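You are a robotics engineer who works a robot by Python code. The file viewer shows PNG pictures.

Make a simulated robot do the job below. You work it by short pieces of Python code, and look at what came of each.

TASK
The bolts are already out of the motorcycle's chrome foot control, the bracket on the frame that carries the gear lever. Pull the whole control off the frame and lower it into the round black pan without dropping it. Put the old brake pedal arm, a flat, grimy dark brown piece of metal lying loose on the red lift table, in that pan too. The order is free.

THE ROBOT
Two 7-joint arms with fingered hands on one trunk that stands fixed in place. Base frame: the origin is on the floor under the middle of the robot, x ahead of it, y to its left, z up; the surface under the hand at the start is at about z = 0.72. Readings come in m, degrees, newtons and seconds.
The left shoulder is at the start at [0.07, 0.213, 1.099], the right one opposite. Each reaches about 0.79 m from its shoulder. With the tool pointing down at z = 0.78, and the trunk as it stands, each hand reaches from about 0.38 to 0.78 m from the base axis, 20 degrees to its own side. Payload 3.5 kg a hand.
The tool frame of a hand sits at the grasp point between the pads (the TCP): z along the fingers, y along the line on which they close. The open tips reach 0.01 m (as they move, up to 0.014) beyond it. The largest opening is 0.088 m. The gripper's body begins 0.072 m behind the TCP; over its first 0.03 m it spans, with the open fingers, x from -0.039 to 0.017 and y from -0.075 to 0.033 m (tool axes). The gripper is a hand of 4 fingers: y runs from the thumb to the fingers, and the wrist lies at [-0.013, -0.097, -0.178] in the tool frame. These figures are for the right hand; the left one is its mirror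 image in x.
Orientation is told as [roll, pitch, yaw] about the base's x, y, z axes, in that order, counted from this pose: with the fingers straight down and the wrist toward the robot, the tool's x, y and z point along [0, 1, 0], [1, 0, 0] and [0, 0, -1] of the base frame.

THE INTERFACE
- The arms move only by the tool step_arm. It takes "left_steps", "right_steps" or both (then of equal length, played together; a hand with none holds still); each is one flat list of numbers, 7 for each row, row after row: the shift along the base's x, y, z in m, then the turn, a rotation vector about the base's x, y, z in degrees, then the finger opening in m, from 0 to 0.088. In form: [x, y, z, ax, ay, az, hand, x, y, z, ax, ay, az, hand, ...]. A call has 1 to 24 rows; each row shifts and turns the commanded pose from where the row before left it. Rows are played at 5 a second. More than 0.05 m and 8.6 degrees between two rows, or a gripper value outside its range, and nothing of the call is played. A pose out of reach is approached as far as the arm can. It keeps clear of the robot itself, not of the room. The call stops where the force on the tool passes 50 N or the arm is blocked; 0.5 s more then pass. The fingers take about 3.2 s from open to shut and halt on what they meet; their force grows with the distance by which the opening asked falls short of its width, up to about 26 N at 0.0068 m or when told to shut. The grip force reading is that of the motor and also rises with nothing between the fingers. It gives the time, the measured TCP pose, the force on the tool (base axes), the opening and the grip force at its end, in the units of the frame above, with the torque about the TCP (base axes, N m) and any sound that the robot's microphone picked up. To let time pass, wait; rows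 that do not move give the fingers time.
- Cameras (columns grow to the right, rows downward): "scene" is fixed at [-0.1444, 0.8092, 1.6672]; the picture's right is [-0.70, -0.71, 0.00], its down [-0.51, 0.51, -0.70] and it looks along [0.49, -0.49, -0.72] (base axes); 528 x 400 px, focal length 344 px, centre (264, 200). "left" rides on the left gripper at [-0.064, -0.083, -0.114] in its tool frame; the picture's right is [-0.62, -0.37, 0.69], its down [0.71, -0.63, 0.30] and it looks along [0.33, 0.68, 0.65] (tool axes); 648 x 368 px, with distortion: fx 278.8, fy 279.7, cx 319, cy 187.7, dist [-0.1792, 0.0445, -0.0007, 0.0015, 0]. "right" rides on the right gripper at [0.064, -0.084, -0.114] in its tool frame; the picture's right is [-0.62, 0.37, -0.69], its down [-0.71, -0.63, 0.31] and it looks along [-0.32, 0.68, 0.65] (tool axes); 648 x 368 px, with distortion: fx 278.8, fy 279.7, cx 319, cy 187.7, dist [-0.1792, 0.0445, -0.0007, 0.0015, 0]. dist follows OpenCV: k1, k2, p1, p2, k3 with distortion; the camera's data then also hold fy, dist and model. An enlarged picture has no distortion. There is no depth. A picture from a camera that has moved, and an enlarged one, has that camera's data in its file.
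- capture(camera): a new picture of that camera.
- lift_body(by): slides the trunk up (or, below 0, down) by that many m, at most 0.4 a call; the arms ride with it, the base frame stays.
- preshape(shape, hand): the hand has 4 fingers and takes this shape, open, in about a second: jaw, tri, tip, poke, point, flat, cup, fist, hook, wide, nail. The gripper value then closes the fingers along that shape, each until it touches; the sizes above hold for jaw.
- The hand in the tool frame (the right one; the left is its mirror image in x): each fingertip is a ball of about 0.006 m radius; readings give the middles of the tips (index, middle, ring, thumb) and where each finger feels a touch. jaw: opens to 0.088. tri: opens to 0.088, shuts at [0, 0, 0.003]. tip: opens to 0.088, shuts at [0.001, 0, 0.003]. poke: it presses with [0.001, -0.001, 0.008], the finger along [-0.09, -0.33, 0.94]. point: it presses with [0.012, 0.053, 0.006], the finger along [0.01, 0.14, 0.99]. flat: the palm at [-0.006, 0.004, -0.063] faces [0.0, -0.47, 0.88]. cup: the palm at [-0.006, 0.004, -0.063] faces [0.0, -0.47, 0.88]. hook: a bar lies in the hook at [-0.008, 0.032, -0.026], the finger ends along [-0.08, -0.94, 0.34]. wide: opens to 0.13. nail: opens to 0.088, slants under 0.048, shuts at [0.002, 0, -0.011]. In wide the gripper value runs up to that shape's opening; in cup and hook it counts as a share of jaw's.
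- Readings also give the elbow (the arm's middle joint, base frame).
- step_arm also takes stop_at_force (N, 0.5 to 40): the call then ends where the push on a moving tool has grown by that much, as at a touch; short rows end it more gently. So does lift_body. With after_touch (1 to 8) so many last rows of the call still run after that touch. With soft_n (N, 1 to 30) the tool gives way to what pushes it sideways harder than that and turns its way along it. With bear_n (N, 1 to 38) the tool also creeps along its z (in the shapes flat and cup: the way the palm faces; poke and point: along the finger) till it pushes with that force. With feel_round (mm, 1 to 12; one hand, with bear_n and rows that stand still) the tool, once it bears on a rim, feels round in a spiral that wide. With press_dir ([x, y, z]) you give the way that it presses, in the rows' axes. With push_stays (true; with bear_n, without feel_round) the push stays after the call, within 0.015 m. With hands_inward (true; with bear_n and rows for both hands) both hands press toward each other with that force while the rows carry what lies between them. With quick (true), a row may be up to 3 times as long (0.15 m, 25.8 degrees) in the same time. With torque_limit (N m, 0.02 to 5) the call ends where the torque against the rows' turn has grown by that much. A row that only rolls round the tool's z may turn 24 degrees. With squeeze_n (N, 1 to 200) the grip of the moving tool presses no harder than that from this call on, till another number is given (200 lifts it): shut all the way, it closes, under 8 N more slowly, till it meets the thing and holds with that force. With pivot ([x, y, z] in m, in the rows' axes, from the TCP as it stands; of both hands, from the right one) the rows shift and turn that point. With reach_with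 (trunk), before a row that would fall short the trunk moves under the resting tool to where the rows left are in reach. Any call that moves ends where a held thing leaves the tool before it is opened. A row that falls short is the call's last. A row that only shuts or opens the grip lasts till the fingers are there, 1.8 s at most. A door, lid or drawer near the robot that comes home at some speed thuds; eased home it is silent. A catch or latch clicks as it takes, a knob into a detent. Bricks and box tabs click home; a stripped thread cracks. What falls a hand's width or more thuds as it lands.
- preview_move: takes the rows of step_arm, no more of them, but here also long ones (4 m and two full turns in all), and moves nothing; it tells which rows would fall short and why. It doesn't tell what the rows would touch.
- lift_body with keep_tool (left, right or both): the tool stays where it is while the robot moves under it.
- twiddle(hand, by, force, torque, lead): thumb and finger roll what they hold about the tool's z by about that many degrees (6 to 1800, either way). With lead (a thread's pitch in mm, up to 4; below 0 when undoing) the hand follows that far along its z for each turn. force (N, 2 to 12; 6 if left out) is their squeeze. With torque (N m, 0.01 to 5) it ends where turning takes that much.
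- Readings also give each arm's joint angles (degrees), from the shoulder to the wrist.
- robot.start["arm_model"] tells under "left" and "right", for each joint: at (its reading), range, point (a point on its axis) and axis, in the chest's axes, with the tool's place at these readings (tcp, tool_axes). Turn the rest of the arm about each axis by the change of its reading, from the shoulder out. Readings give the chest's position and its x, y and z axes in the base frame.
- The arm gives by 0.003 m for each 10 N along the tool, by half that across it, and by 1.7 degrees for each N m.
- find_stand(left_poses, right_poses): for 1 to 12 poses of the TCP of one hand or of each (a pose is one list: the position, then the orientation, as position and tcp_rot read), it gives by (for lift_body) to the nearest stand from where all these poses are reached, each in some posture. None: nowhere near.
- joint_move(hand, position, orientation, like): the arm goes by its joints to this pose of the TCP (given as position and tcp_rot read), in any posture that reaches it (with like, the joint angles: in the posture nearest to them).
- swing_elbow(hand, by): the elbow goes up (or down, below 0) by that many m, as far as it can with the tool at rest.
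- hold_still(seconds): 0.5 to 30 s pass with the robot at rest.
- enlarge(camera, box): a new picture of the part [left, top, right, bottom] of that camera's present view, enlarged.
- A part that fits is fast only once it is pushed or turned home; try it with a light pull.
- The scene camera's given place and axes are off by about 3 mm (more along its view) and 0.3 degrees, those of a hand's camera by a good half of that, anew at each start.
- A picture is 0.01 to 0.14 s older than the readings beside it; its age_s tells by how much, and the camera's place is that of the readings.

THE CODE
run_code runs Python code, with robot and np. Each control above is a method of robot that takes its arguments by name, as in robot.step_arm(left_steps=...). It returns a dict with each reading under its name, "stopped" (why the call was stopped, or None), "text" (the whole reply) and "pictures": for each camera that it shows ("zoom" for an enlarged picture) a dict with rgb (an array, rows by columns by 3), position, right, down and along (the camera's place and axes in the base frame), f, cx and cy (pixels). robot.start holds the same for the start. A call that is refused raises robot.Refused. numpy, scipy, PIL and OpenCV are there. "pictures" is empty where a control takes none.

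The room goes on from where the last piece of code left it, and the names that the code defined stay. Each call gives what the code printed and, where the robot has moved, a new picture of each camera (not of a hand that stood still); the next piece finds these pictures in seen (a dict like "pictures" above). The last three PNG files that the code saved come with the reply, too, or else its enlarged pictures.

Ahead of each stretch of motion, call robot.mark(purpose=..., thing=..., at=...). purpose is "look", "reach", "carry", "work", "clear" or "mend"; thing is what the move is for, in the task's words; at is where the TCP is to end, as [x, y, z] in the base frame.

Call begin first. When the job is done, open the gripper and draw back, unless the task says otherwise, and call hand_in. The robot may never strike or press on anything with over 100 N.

Request:
begin()

```text
The code runs in /workdir/runs/start0.
time_s: 0.0
left_position: [0.3656, 0.429, 1.215]
left_tcp_rot: [-0.1, 0.2, 0.0]
left_contact_force: [0.4, 0.2, 0.7]
left_wrist_torque: [0.0, 0.0, 0.02]
left_width: 0.0878
left_grasp_force: 0.0
left_shape: jaw
left_fingertips: [[-0.0056, 0.0489, 0.0021], [0.0091, 0.0505, 0.0031], [0.0226, 0.0497, 0.0011], [-0.0003, -0.0495, 0.0004]]
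left_joint angles: [169.8, -2.9, -74.3, 92.7, -74.6, -42.0, 0.4]
left_elbow: [0.1314, 0.2268, 1.3901]
right_position: [0.4925, 0.0221, 1.2672]
right_tcp_rot: [-0.2, 0.2, 0.0]
right_contact_force: [-0.4, -0.6, -0.2]
right_wrist_torque: [0.0, 0.03, 0.01]
right_width: 0.0877
right_grasp_force: 0.1
right_shape: jaw
right_fingertips: [[0.0052, 0.0487, 0.0021], [-0.009, 0.0501, 0.0028], [-0.0229, 0.0501, 0.0003], [0.0002, -0.0507, 0.0016]]
right_joint angles: [162.1, -15.4, 42.9, 52.8, 63.2, -60.1, -21.8]
right_elbow: [0.1759, -0.115, 1.3585]
trunk travel left (down, up): [-0.662, 0.178]
chest position: [0.001, 0.0013, 1.0983]
chest axes: [[1.0, 0.0004, -0.0021], [-0.0004, 1.0, -0.0015], [0.0021, 0.0015, 1.0]]
at 0 s; pictures: scene, right, left
```

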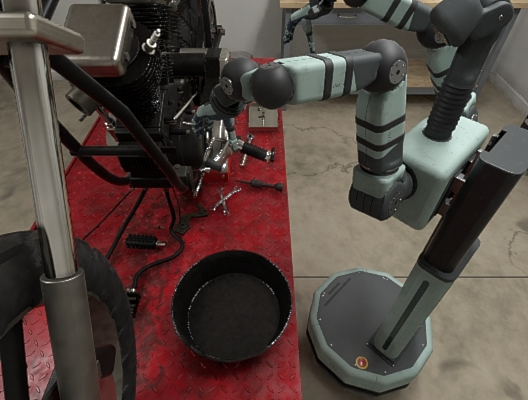

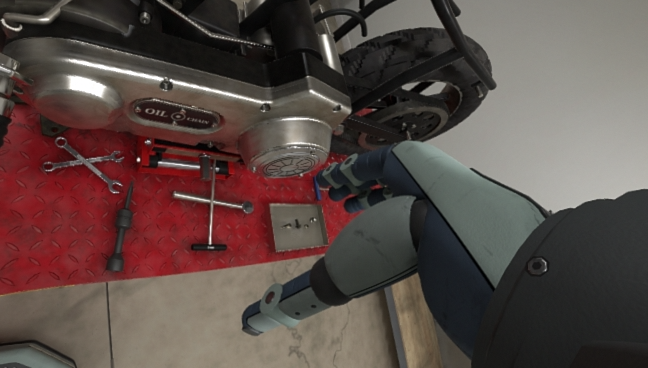

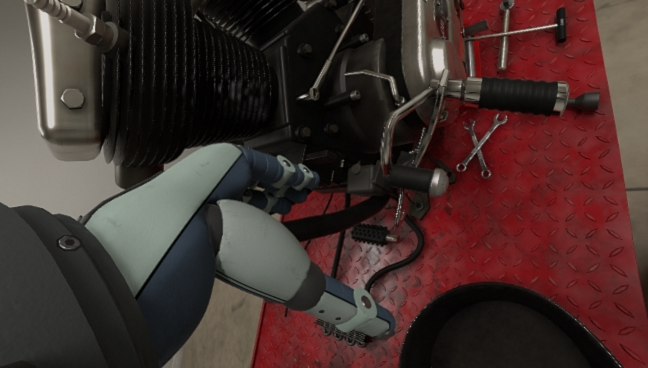

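```python
from PIL import Image
import cv2
print(robot.start.keys())
for k,p in robot.start['pictures'].items():
    print(k,{a:(b if a!='rgb' else b.shape) for a,b in p.items()})
print(robot.start['arm_model'])
S0=robot.start['pictures']
z1=robot.enlarge(camera='scene',box=[160,110,300,250])
z2=robot.enlarge(camera='left',box=[330,40,620,240])
z3=robot.enlarge(camera='right',box=[0,20,160,200])
print(z1['text'])
print({a:(b if a!='rgb' else b.shape) for a,b in z1['pictures']['zoom'].items()})
```

```text
dict_keys(['stopped', 'text', 'time_s', 'left_position', 'left_tcp_rot', 'left_contact_force', 'left_wrist_torque', 'left_width', 'left_grasp_force', 'left_shape', 'left_fingertips', 'left_joint angles', 'left_elbow', 'right_position', 'right_tcp_rot', 'right_contact_force', 'right_wrist_torque', 'right_width', 'right_grasp_force', 'right_shape', 'right_fingertips', 'right_joint angles', 'right_elbow', 'trunk travel left (down, up)', 'chest position', 'chest axes', 'pictures', 'arm_model'])
scene {'position': array([-0.1444,  0.8092,  1.6672]), 'right': array([-0.7041, -0.7101,  0.    ]), 'down': array([-0.5092,  0.505 , -0.6969]), 'along': array([ 0.4949, -0.4907, -0.7172]), 'f': 344.5, 'cx': 264.0, 'cy': 200.0, 'age_s': 0.111, 'rgb': (400, 528, 3)}
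right {'position': array([0.4084, 0.0852, 1.3827]), 'right': array([ 0.3688, -0.62  ,  0.6926]), 'down': array([-0.6314, -0.7139, -0.303 ]), 'along': array([ 0.6822, -0.3255, -0.6547]), 'f': 278.8, 'cx': 319.0, 'cy': 187.7, 'fy': 279.7, 'dist': array([-0.1792,  0.0445, -0.0007,  0.0015,  0.    ]), 'model': 'radial', 'age_s': 0.089, 'rgb': (368, 648, 3)}
left {'position': array([0.2813, 0.3642, 1.329 ]), 'right': array([-0.369 , -0.6217, -0.6909]), 'down': array([-0.6303,  0.7137, -0.3054]), 'along': array([ 0.6829,  0.3228, -0.6553]), 'f': 278.8, 'cx': 319.0, 'cy': 187.7, 'fy': 279.7, 'dist': array([-0.1792,  0.0445, -0.0007,  0.0015,  0.    ]), 'model': 'radial', 'age_s': 0.098, 'rgb': (368, 648, 3)}
{'left': {'at': [169.76, -2.92, -74.3, 92.7, -74.56, -41.97, 0.41], 'range': [[-66.0, 170.0], [-23.0, 147.0], [-147.0, 147.0], [2.0, 144.0], [-84.0, 84.0], [-115.0, 115.0], [-172.0, 172.0]], 'point': [[0.0677, 0.1438, 0.0005], [0.0677, 0.2113, 0.0006], [0.0833, 0.2066, 0.0876], [0.1275, 0.2236, 0.2908], [0.192, 0.4368, 0.3094], [0.263, 0.4365, 0.2958], [0.2962, 0.4366, 0.252]], 'axis': [[0.0, -1.0, -0.0015], [-0.9844, -0.0003, 0.1757], [-0.1755, 0.0524, -0.9831], [-0.9453, 0.27, 0.1831], [0.1882, -0.0071, 0.9821], [-0.0052, -1.0, -0.0062], [-0.6043, -0.0018, 0.7968]], 'slides': [False, False, False, False, False, False, False], 'tcp': [0.3604, 0.4243, 0.1182], 'tool_axes': [[-0.0004, 1.0, 0.0019], [1.0, 0.0004, 0.0031], [0.0031, 0.0019, -1.0]]}, 'right': {'at': [162.13, -15.38, 42.91, 52.78, 63.16, -60.08, -21.82], 'range': [[-66.0, 170.0], [-23.0, 147.0], [-147.0, 147.0], [2.0, 144.0], [-84.0, 84.0], [-115.0, 115.0], [-172.0, 172.0]], 'point': [[0.0677, -0.147, 0.0001], [0.0677, -0.2145, 0.0], [0.0938, -0.1911, 0.0813], [0.1731, -0.1176, 0.2597], [0.3214, 0.0283, 0.3413],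 [0.3895, 0.005, 0.3477], [0.4228, 0.0051, 0.3038]], 'axis': [[0.0, -1.0, -0.0015], [0.9524, 0.0004, -0.3048], [0.2939, 0.2639, 0.9187], [-0.7076, 0.7062, 0.0235], [0.1546, 0.1872, -0.9701], [-0.2957, -0.9281, -0.2263], [0.6043, 0.0017, -0.7968]], 'slides': [False, False, False, False, False, False, False], 'tcp': [0.487, 0.018, 0.1701], 'tool_axes': [[-0.0004, 1.0, 0.0018], [1.0, 0.0004, 0.0031], [0.0031, 0.0018, -1.0]]}}
2.86 times; it has an f, cx and cy of its own
{'position': array([-0.1444,  0.8092,  1.6672]), 'right': array([-0.7041, -0.7101,  0.    ]), 'down': array([-0.5092,  0.505 , -0.6969]), 'along': array([ 0.4949, -0.4907, -0.7172]), 'f': 984.4, 'cx': 361.1, 'cy': 257.1, 'age_s': 0.111, 'rgb': (400, 528, 3)}
at 0 s; pictures: 002_zoom.png, 003_zoom.png, 004_zoom.png
```

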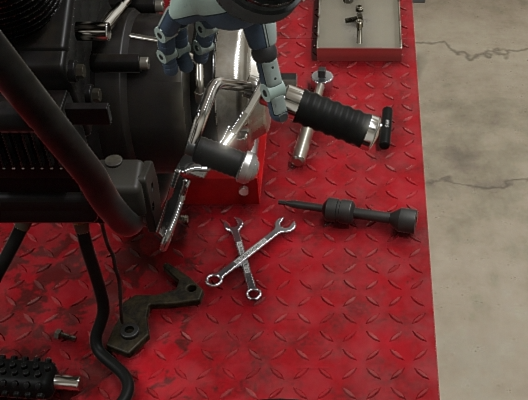

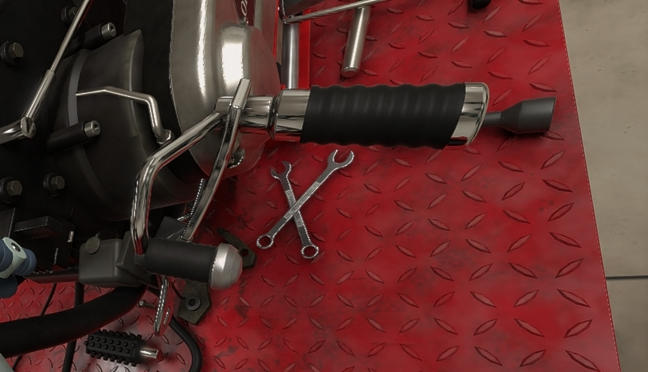

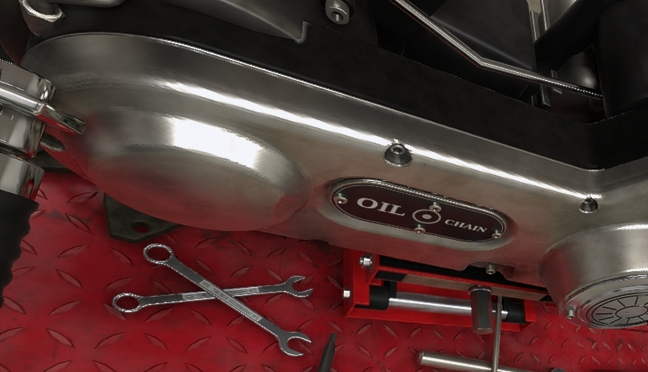

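```python
def ray(p,u,v):
    x=(u-p['cx'])/p['f']; y=(v-p['cy'])/p.get('fy',p['f'])
    if 'dist' in p and p['dist'] is not None:
        K=np.array([[p['f'],0,p['cx']],[0,p['fy'],p['cy']],[0,0,1.]])
        x,y=cv2.undistortPointsIter(np.array([[[u,v]]],float),K,np.array(p['dist'],float),None,None,(cv2.TERM_CRITERIA_COUNT|cv2.TERM_CRITERIA_EPS,100,1e-9))[0,0]
    d=np.array(p['along'])+x*np.array(p['right'])+y*np.array(p['down'])
    return np.array(p['position'],float),d/np.linalg.norm(d)
def onz(p,u,v,z):
    o,d=ray(p,u,v); return o+d*(z-o[2])/d[2]
def tri(*obs):
    A=np.zeros((3,3));b=np.zeros(3);R=[]
    for p,u,v in obs:
        o,d=ray(p,u,v);M=np.eye(3)-np.outer(d,d);A+=M;b+=M@o;R.append((o,M))
    X=np.linalg.solve(A,b)
    return X.round(4),[round(float(np.linalg.norm(M@(X-o))),4) for o,M in R]
def proj(p,X):
    X=np.atleast_2d(np.array(X,float))-p['position']
    z=X@p['along'];x=X@p['right']/z;y=X@p['down']/z
    if 'dist' in p and p['dist'] is not None:
        k1,k2,p1,p2,k3=p['dist'];r2=x*x+y*y;s=1+k1*r2+k2*r2*r2+k3*r2**3
        x,y=x*s+2*p1*x*y+p2*(r2+2*x*x),y*s+p1*(r2+2*y*y)+2*p2*x*y
    return np.stack([p['cx']+p['f']*x,p['cy']+p.get('fy',p['f'])*y],1)
def zoom(cam,box):
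    return robot.enlarge(camera=cam,box=list(box))['pictures']['zoom']
def save(p,name,s=2,gamma=0.7,grid=50,pts=None):
    im=(255*(p['rgb']/255.)**gamma).astype(np.uint8)
    im=cv2.resize(im,None,fx=s,fy=s,interpolation=cv2.INTER_CUBIC)
    H,W=p['rgb'].shape[:2]
    if grid:
        for u in range(0,W,grid):
            cv2.line(im,(int(u*s),0),(int(u*s),8),(255,255,0),1);cv2.putText(im,str(u),(int(u*s)+2,18),0,0.4,(255,255,0),1)
        for v in range(0,H,grid):
            cv2.line(im,(0,int(v*s)),(8,int(v*s)),(255,255,0),1);cv2.putText(im,str(v),(10,int(v*s)+4),0,0.4,(255,255,0),1)
    if pts is not None:
        for i,q in enumerate(proj(p,pts)):
            if np.all(np.abs(q)<5000):
                cv2.circle(im,(int(q[0]*s),int(q[1]*s)),2,(0,255,0),-1)
    Image.fromarray(im).save(name)
Z1=z1['pictures']['zoom'];Z2=z2['pictures']['zoom'];Z3=z3['pictures']['zoom']
A1=zoom('scene',[175,125,285,208]);save(A1,'a1.png')
A2=zoom('left',[335,130,475,230]);save(A2,'a2.png')
A3=zoom('scene',[150,180,238,246]);save(A3,'a3.png')
```

```text
at 0 s; pictures: a1.png, a2.png, a3.png
```

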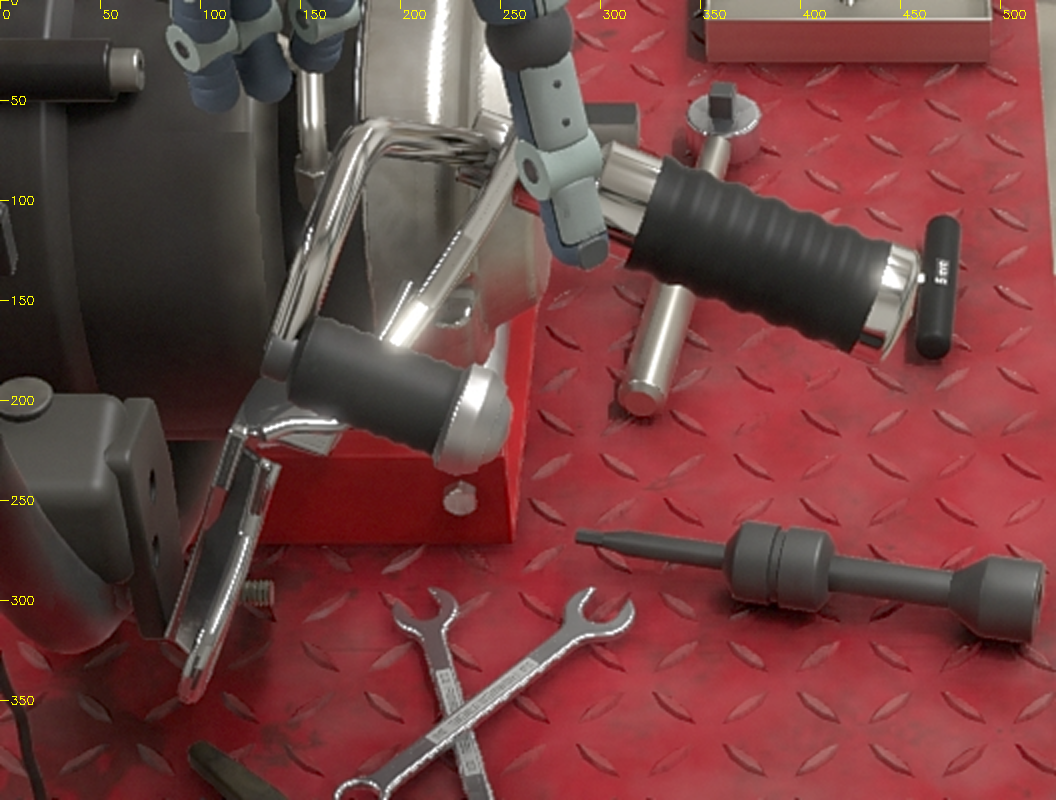

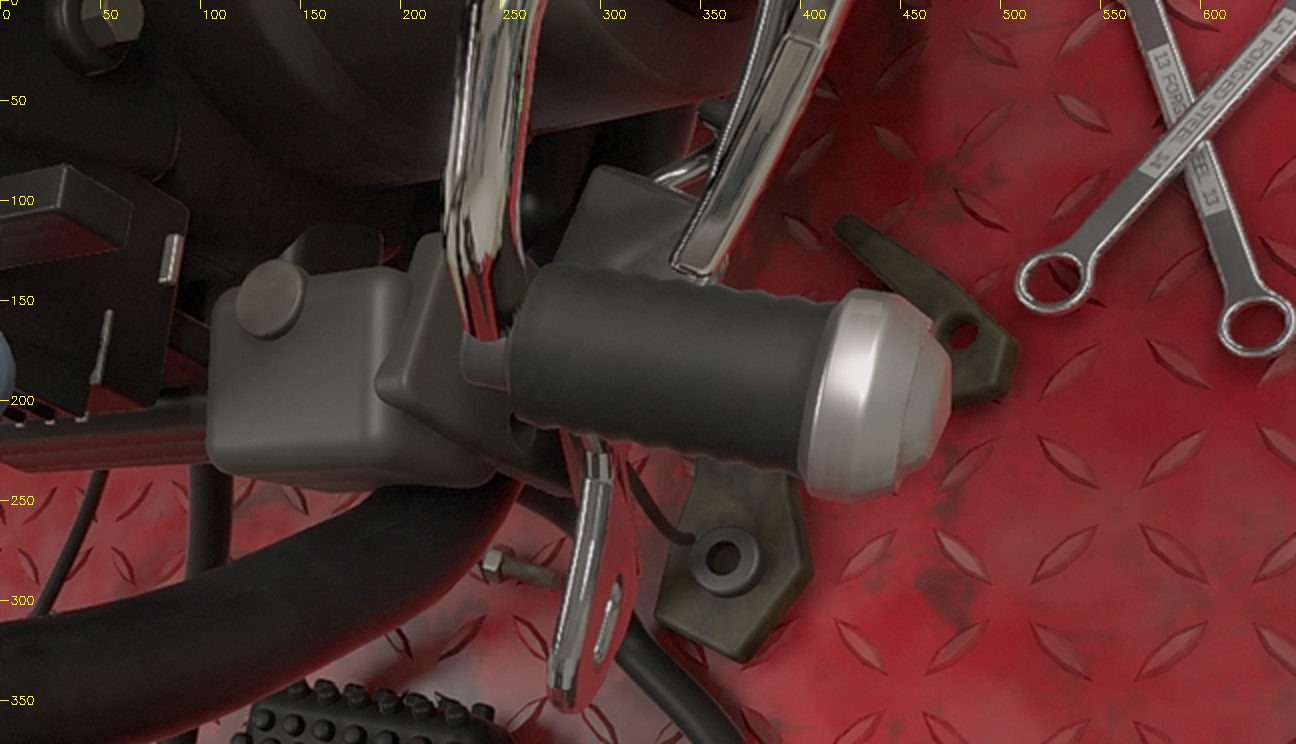

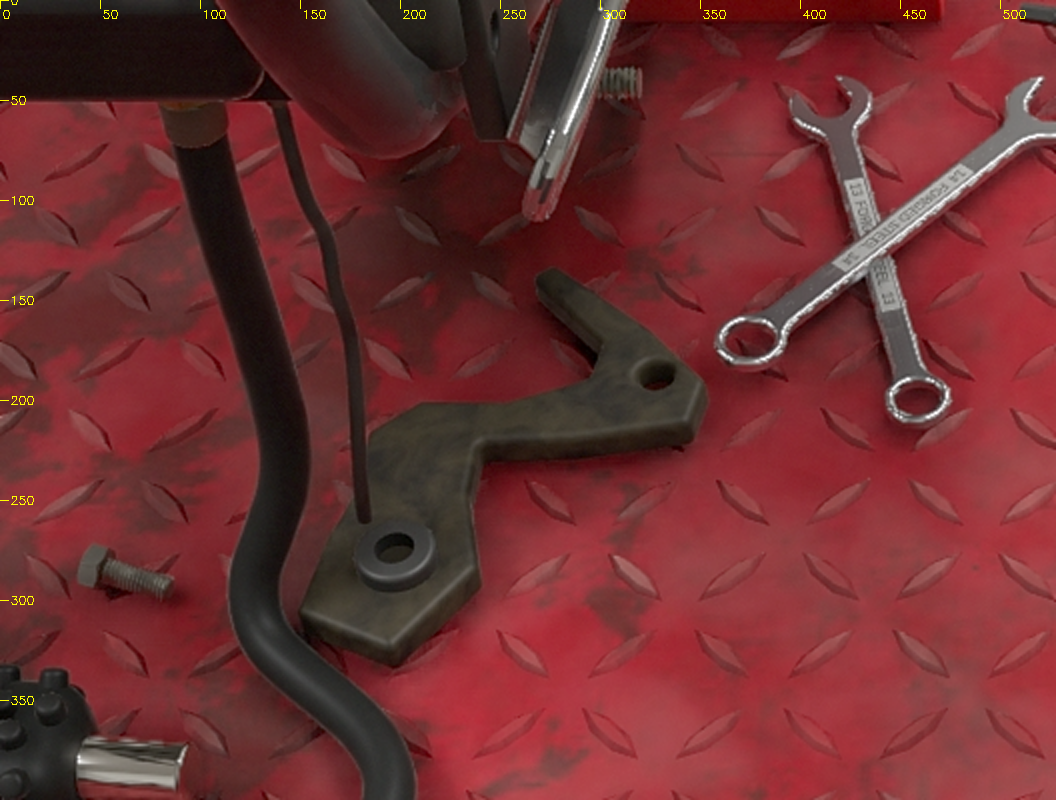

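```python
print('ring14',tri((A3,749/2,340/2),(A2,1053/2,281/2),(Z3,158,254)))
print('ring13',tri((A3,918/2,398/2),(A2,1257/2,322/2),(Z3,126,302)))
print('boss',tri((A3,394/2,548/2),(A2,723/2,558/2)))
print('hole',tri((A3,655/2,373/2),(A2,961/2,331/2),(Z3,141,227)))
print('tip',tri((A3,548/2,272/2),(A2,843/2,219/2)))
print('corner',tri((A3,394/2,650/2),(A2,742/2,657/2)))
print('wire end',tri((A3,364/2,520/2),(A2,693/2,540/2)))
print('bolt',tri((A3,95/2,565/2),(A2,497/2,563/2)))
print('plate tip',tri((A1,190/2,695/2),(A2,565/2,708/2)))
print('shift peg cap',tri((A1,490/2,422/2),(A2,915/2,398/2)))
print('shift peg base',tri((A1,278/2,358/2),(A2,487/2,362/2)))
print('frame button',tri((A1,25/2,395/2),(A2,268/2,297/2)))
B1=zoom('left',[420,50,590,147]);save(B1,'b1.png')
B2=zoom('scene',[150,240,320,369]);save(B2,'b2.png')
B3=zoom('right',[0,30,120,150]);save(B3,'b3.png')
```

```text
ring14 (array([0.6053, 0.3275, 0.7239]), [0.0069, 0.0023, 0.0048])
ring13 (array([0.5552, 0.3022, 0.718 ]), [0.0065, 0.0026, 0.0043])
boss (array([0.6134, 0.4583, 0.7275]), [0.0037, 0.0037])
hole (array([0.6152, 0.3564, 0.7231]), [0.0071, 0.0029, 0.0044])
tip (array([0.6812, 0.3527, 0.7173]), [0.004, 0.004])
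corner (array([0.5884, 0.4774, 0.7182]), [0.0043, 0.0043])
wire end (array([0.6226, 0.4608, 0.7342]), [0.0042, 0.0042])
bolt (array([0.68  , 0.5217, 0.7165]), [0.0033, 0.0033])
plate tip (array([0.479 , 0.4644, 0.971 ]), [0.0025, 0.0025])
shift peg cap (array([0.4383, 0.373 , 1.0454]), [0.0045, 0.0045])
shift peg base (array([0.4841, 0.4127, 1.0653]), [0.0032, 0.0032])
frame button (array([0.5739, 0.4471, 1.0185]), [0.0025, 0.0025])
at 0 s; pictures: b1.png, b2.png, b3.png
```

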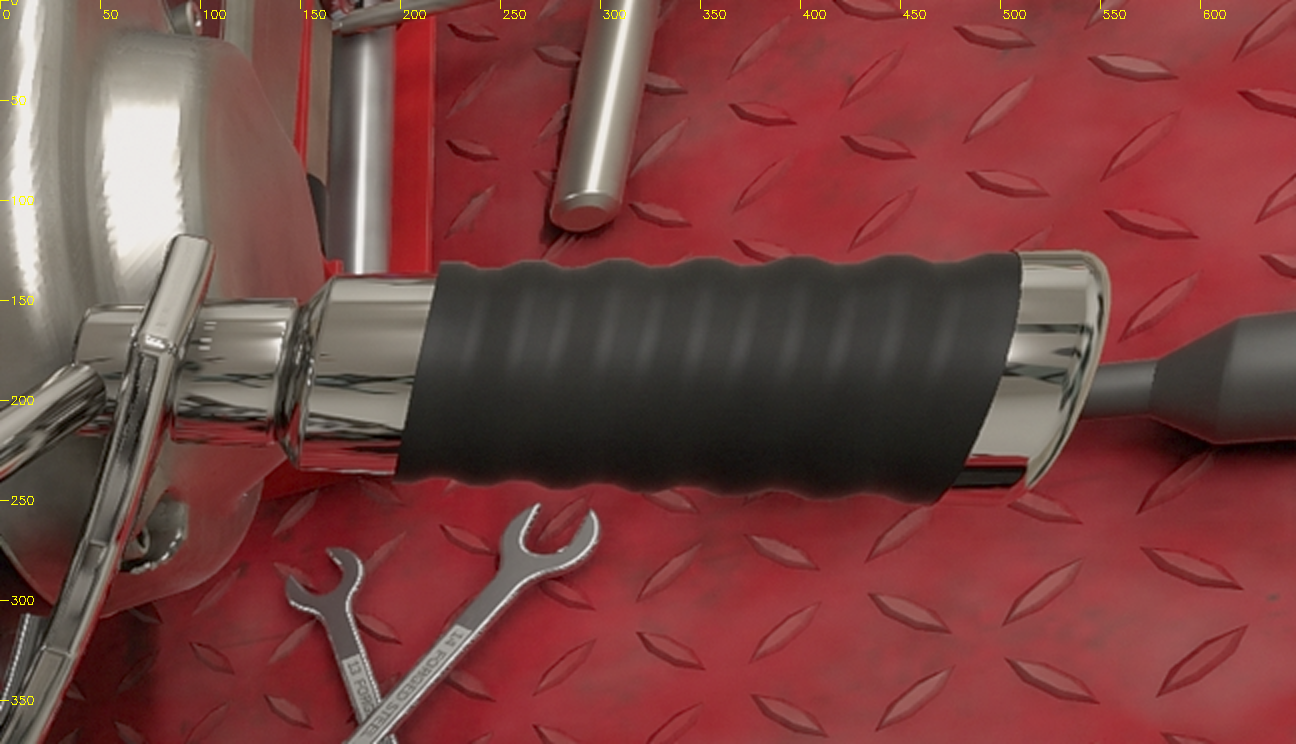

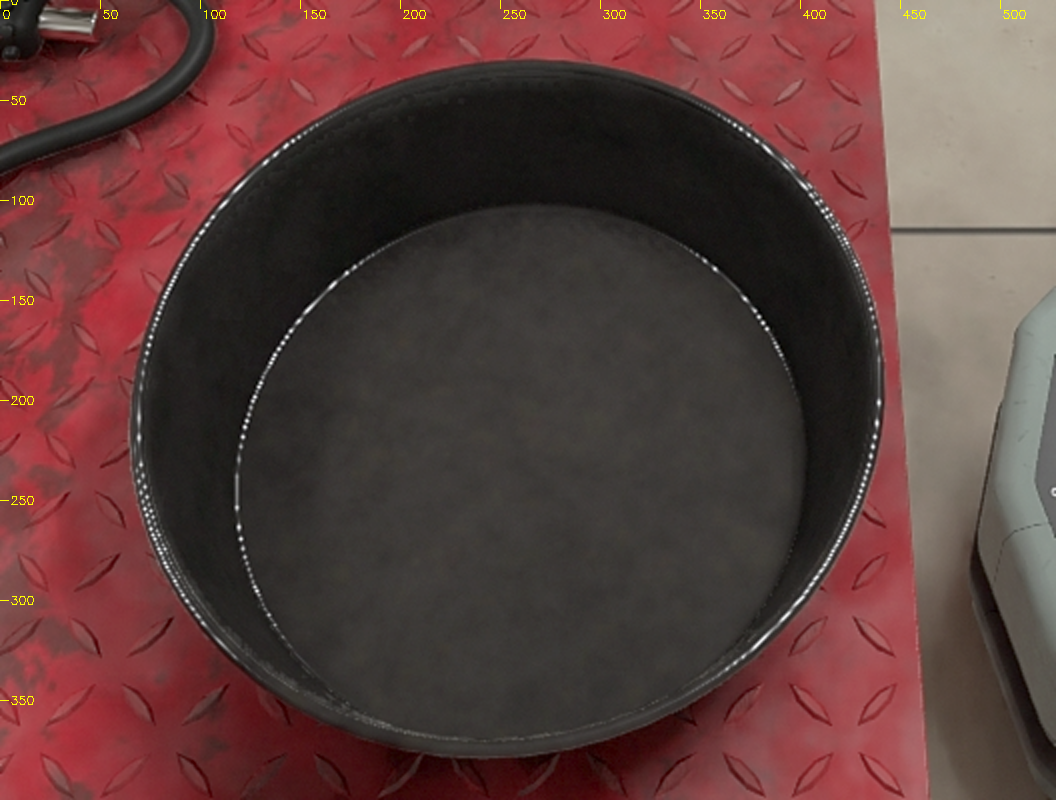

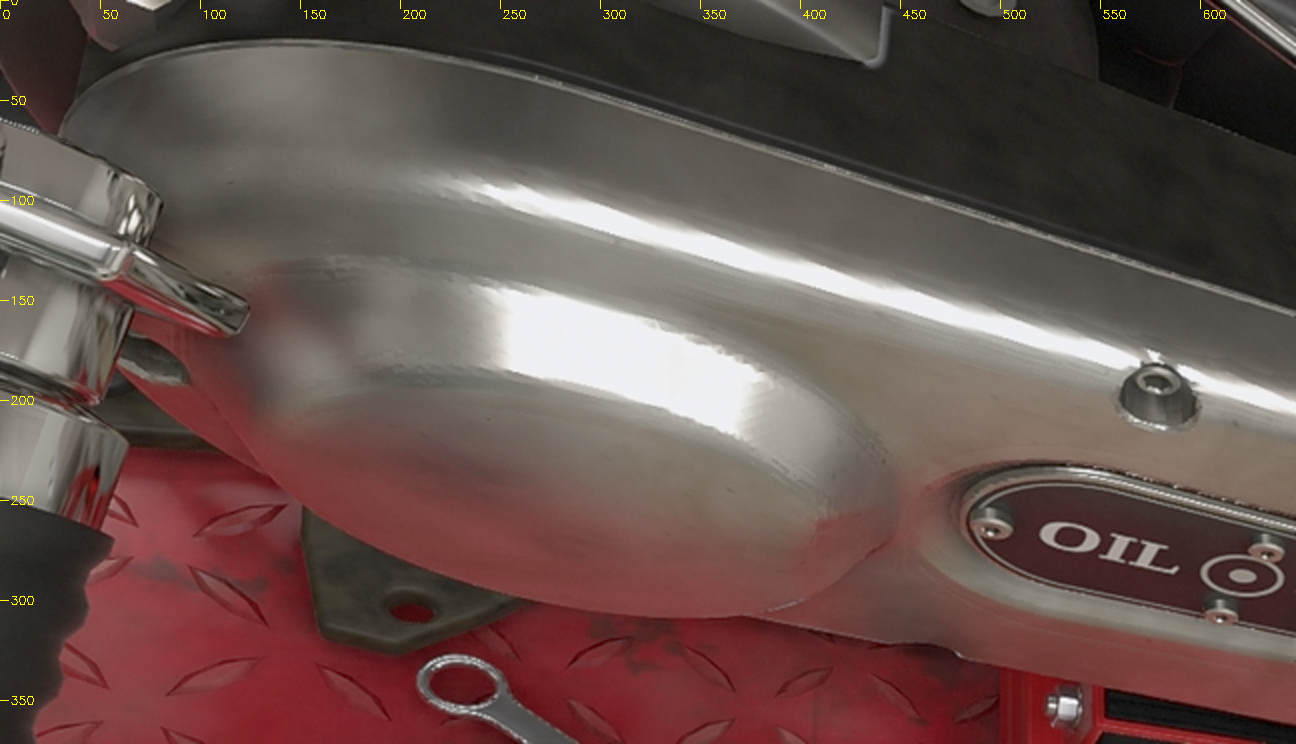

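```python
from scipy.optimize import least_squares
from scipy.spatial.transform import Rotation as Rot
np.set_printoptions(precision=4,suppress=True,linewidth=150)
# table edge
e1=onz(B2,877/2,0,.72);e2=onz(B2,928/2,799/2,.72);e0=onz(Z1,413,0,.72);print(e0,e1,e2,(e2-e0)/np.linalg.norm(e2-e0))
print(onz(Z2,559,0,.72),onz(Z2,622,367,.72))
print('LR ring14',tri((A2,1053/2,281/2),(B3,461/2,684/2)))
print('LR hole',tri((A2,961/2,331/2),(B3,411/2,606/2)))
print('lug tip',tri((B1,192/2,240/2),(B3,241/2,314/2)))
print('lug corner',tri((B1,152/2,342/2),(B3,118/2,262/2)))
# peg cylinder: tangent rays
tang=[(B1,445,261),(B1,715,257),(B1,1005,252),(B1,400,481),(B1,665,488),(B1,930,503),
      (A1,672,159),(A1,780,199),(A1,885,238),(A1,630,268),(A1,730,307),(A1,845,352),
      (B3,112,540),(B3,86,620),(B3,57,690)]
def cyl(tang,x0):
    def res(x):
        c=np.array([x[0],x0[1],x[1]]);a=np.array([np.cos(x[2])*np.cos(x[3]),np.sin(x[2])*np.cos(x[3]),np.sin(x[3])])
        r=[]
        for p,u,v in tang:
            o,d=ray(p,u/2,v/2);n=np.cross(d,a);n/=np.linalg.norm(n);r.append(abs((o-c)@n)-x[4])
        return r
    s=least_squares(res,[x0[0],x0[2],np.radians(225),0,.018])
    return s.x,np.array(s.fun)
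print(tri((B1,700/2,372/2),(A1,757/2,254/2)))
x,f=cyl(tang,tri((B1,700/2,372/2),(A1,757/2,254/2))[0]);print(x,np.degrees(x[2:4]),f)
# pan
rim=[(530,64),(740,128),(850,255),(880,400),(840,545),(735,662),(480,748),(300,700),(170,560),(137,440),(160,305),(280,152)]
bot=[(540,204),(700,258),(775,340),(805,460),(770,600),(345,272),(260,385),(237,490),(270,620)]
def circ(P):
    A=np.c_[2*P[:,:2],np.ones(len(P))];s=np.linalg.lstsq(A,(P[:,:2]**2).sum(1),rcond=None)[0];r=np.sqrt(s[2]+s[0]**2+s[1]**2)
    return s[:2],r,np.std(np.linalg.norm(P[:,:2]-s[:2],axis=1))
print('bot',circ(np.array([onz(B2,u/2,v/2,.723) for u,v in bot])))
for z in (.80,.82,.83,.84,.85,.86): print(z,circ(np.array([onz(B2,u/2,v/2,z) for u,v in rim])))
C1=zoom('left',[340,190,648,365]);save(C1,'c1.png')
C2=zoom('scene',[0,0,300,227]);save(C2,'c2.png')
C3=zoom('scene',[0,173,300,400]);save(C3,'c3.png')
```

```text
[ 0.9012 -0.359   0.72  ] [0.3066 0.2296 0.72  ] [0.0102 0.5261 0.72  ] [-0.7095  0.7048  0.    ]
[ 0.578  -0.0521  0.72  ] [0.2968 0.228  0.72  ]
LR ring14 (array([0.6018, 0.3253, 0.7252]), [0.0012, 0.0012])
LR hole (array([0.6111, 0.3539, 0.7251]), [0.0008, 0.0008])
lug tip (array([0.5273, 0.2681, 1.0602]), [0.0011, 0.0011])
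lug corner (array([0.524 , 0.2849, 1.0524]), [0.0012, 0.0012])
(array([0.4578, 0.246 , 1.0268]), [0.0065, 0.0065])
[ 0.4557  1.0268  3.7925 -0.3578  0.0184] [217.2943 -20.5014] [ 0.0016  0.0011  0.0007 -0.0009 -0.0009  0.0003 -0.0013 -0.0007 -0.0002  0.0004  0.0006  0.0009 -0.0002 -0.0004 -0.001 ]
bot (array([0.2444, 0.5457]), np.float64(0.13264737474135876), np.float64(0.0008181230025049865))
0.8 (array([0.2464, 0.5441]), np.float64(0.16255167346345437), np.float64(0.0006199502053923807))
0.82 (array([0.2374, 0.5502]), np.float64(0.15880278800534825), np.float64(0.000605652460803071))
0.83 (array([0.2329, 0.5532]), np.float64(0.15692834527629543), np.float64(0.0005985035885083978))
0.84 (array([0.2284, 0.5563]), np.float64(0.15505390254724305), np.float64(0.0005913547162137624))
0.85 (array([0.2239, 0.5594]), np.float64(0.15317945981819092), np.float64(0.0005842058439191002))
0.86 (array([0.2194, 0.5624]), np.float64(0.15130501708913777), np.float64(0.0005770569716244347))
at 0 s; pictures: c1.png, c2.png, c3.png
```

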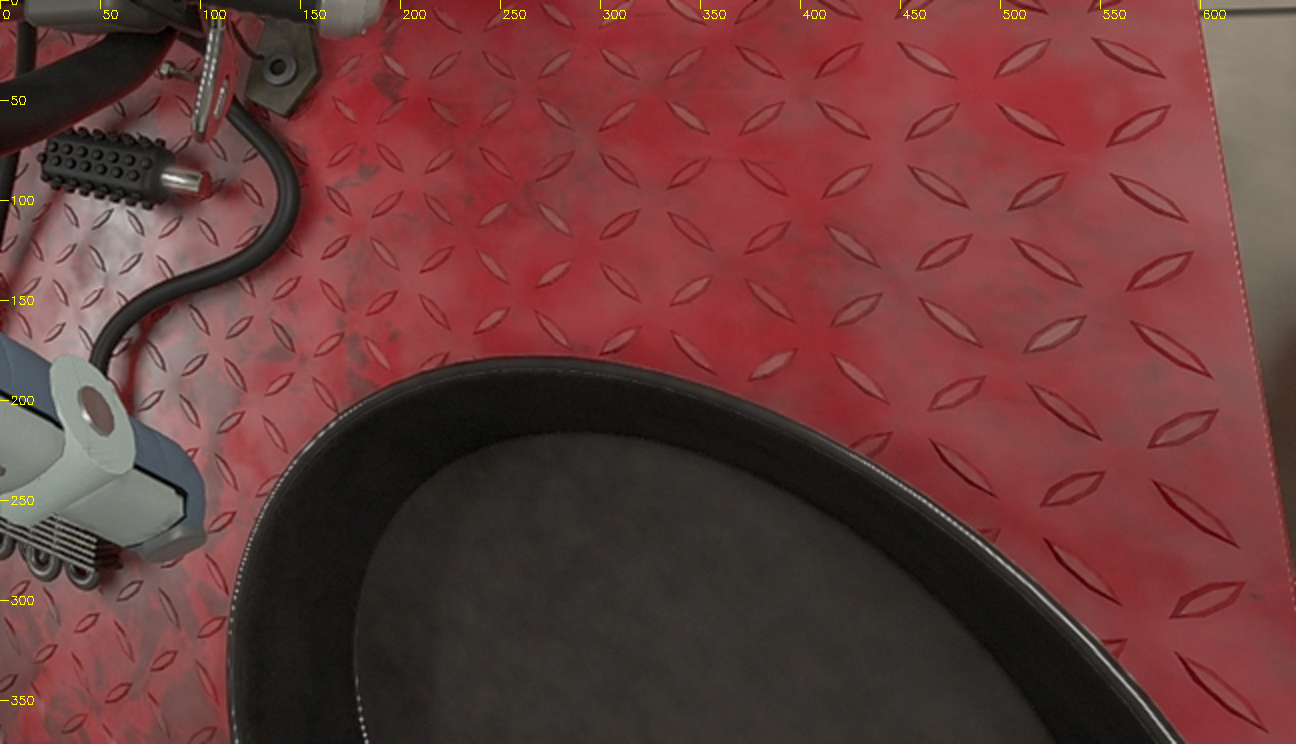

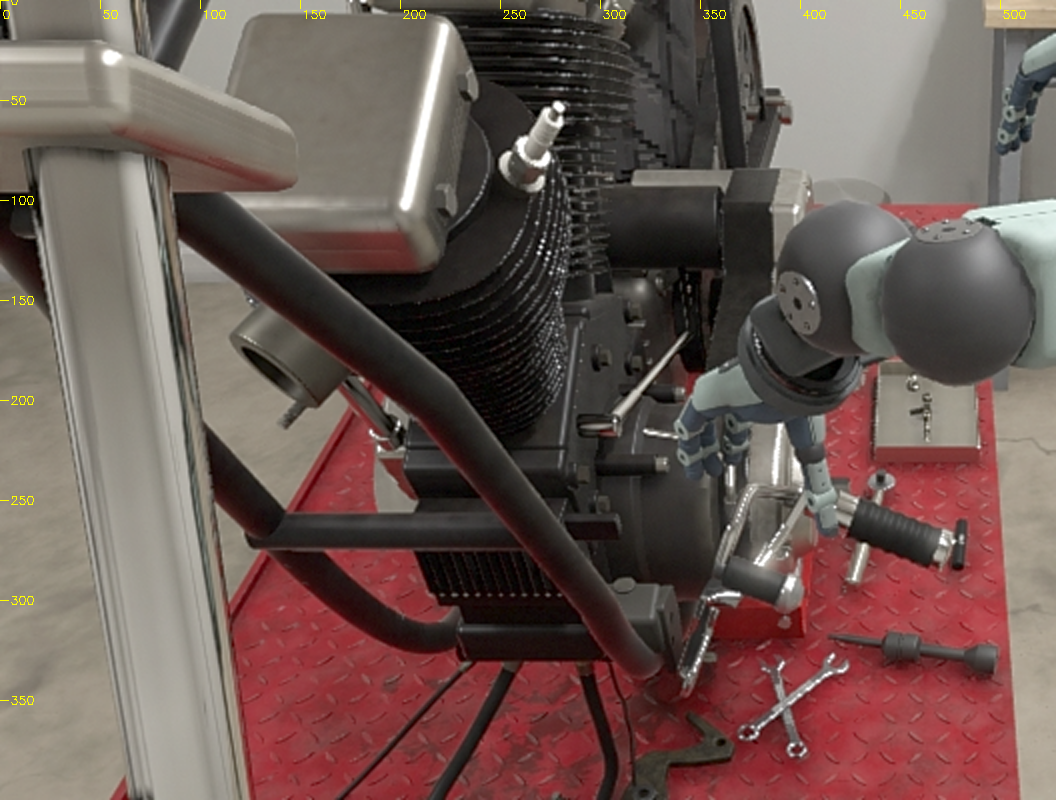

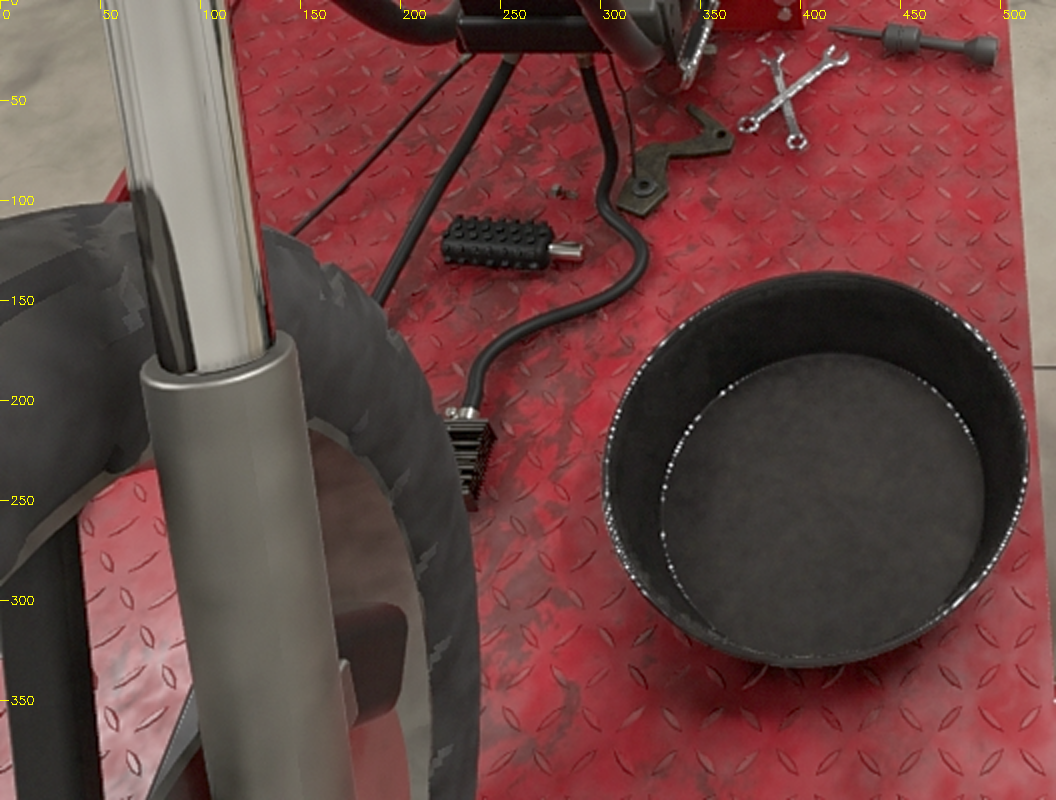

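```python
D1=zoom('scene',[180,155,230,205]);save(D1,'d1.png',s=2.5)
D2=zoom('left',[365,70,465,170]);save(D2,'d2.png',s=2.5)
D3=zoom('left',[370,150,440,225]);save(D3,'d3.png',s=2.5,gamma=.55)
print(D1['rgb'].shape,D2['rgb'].shape,D1['f'],D2['f'],D3['f'])
```

```text
(400, 528, 3) (372, 648, 3) 2756.3 945.2 1338.8
at 0 s; pictures: d1.png, d2.png, d3.png
```

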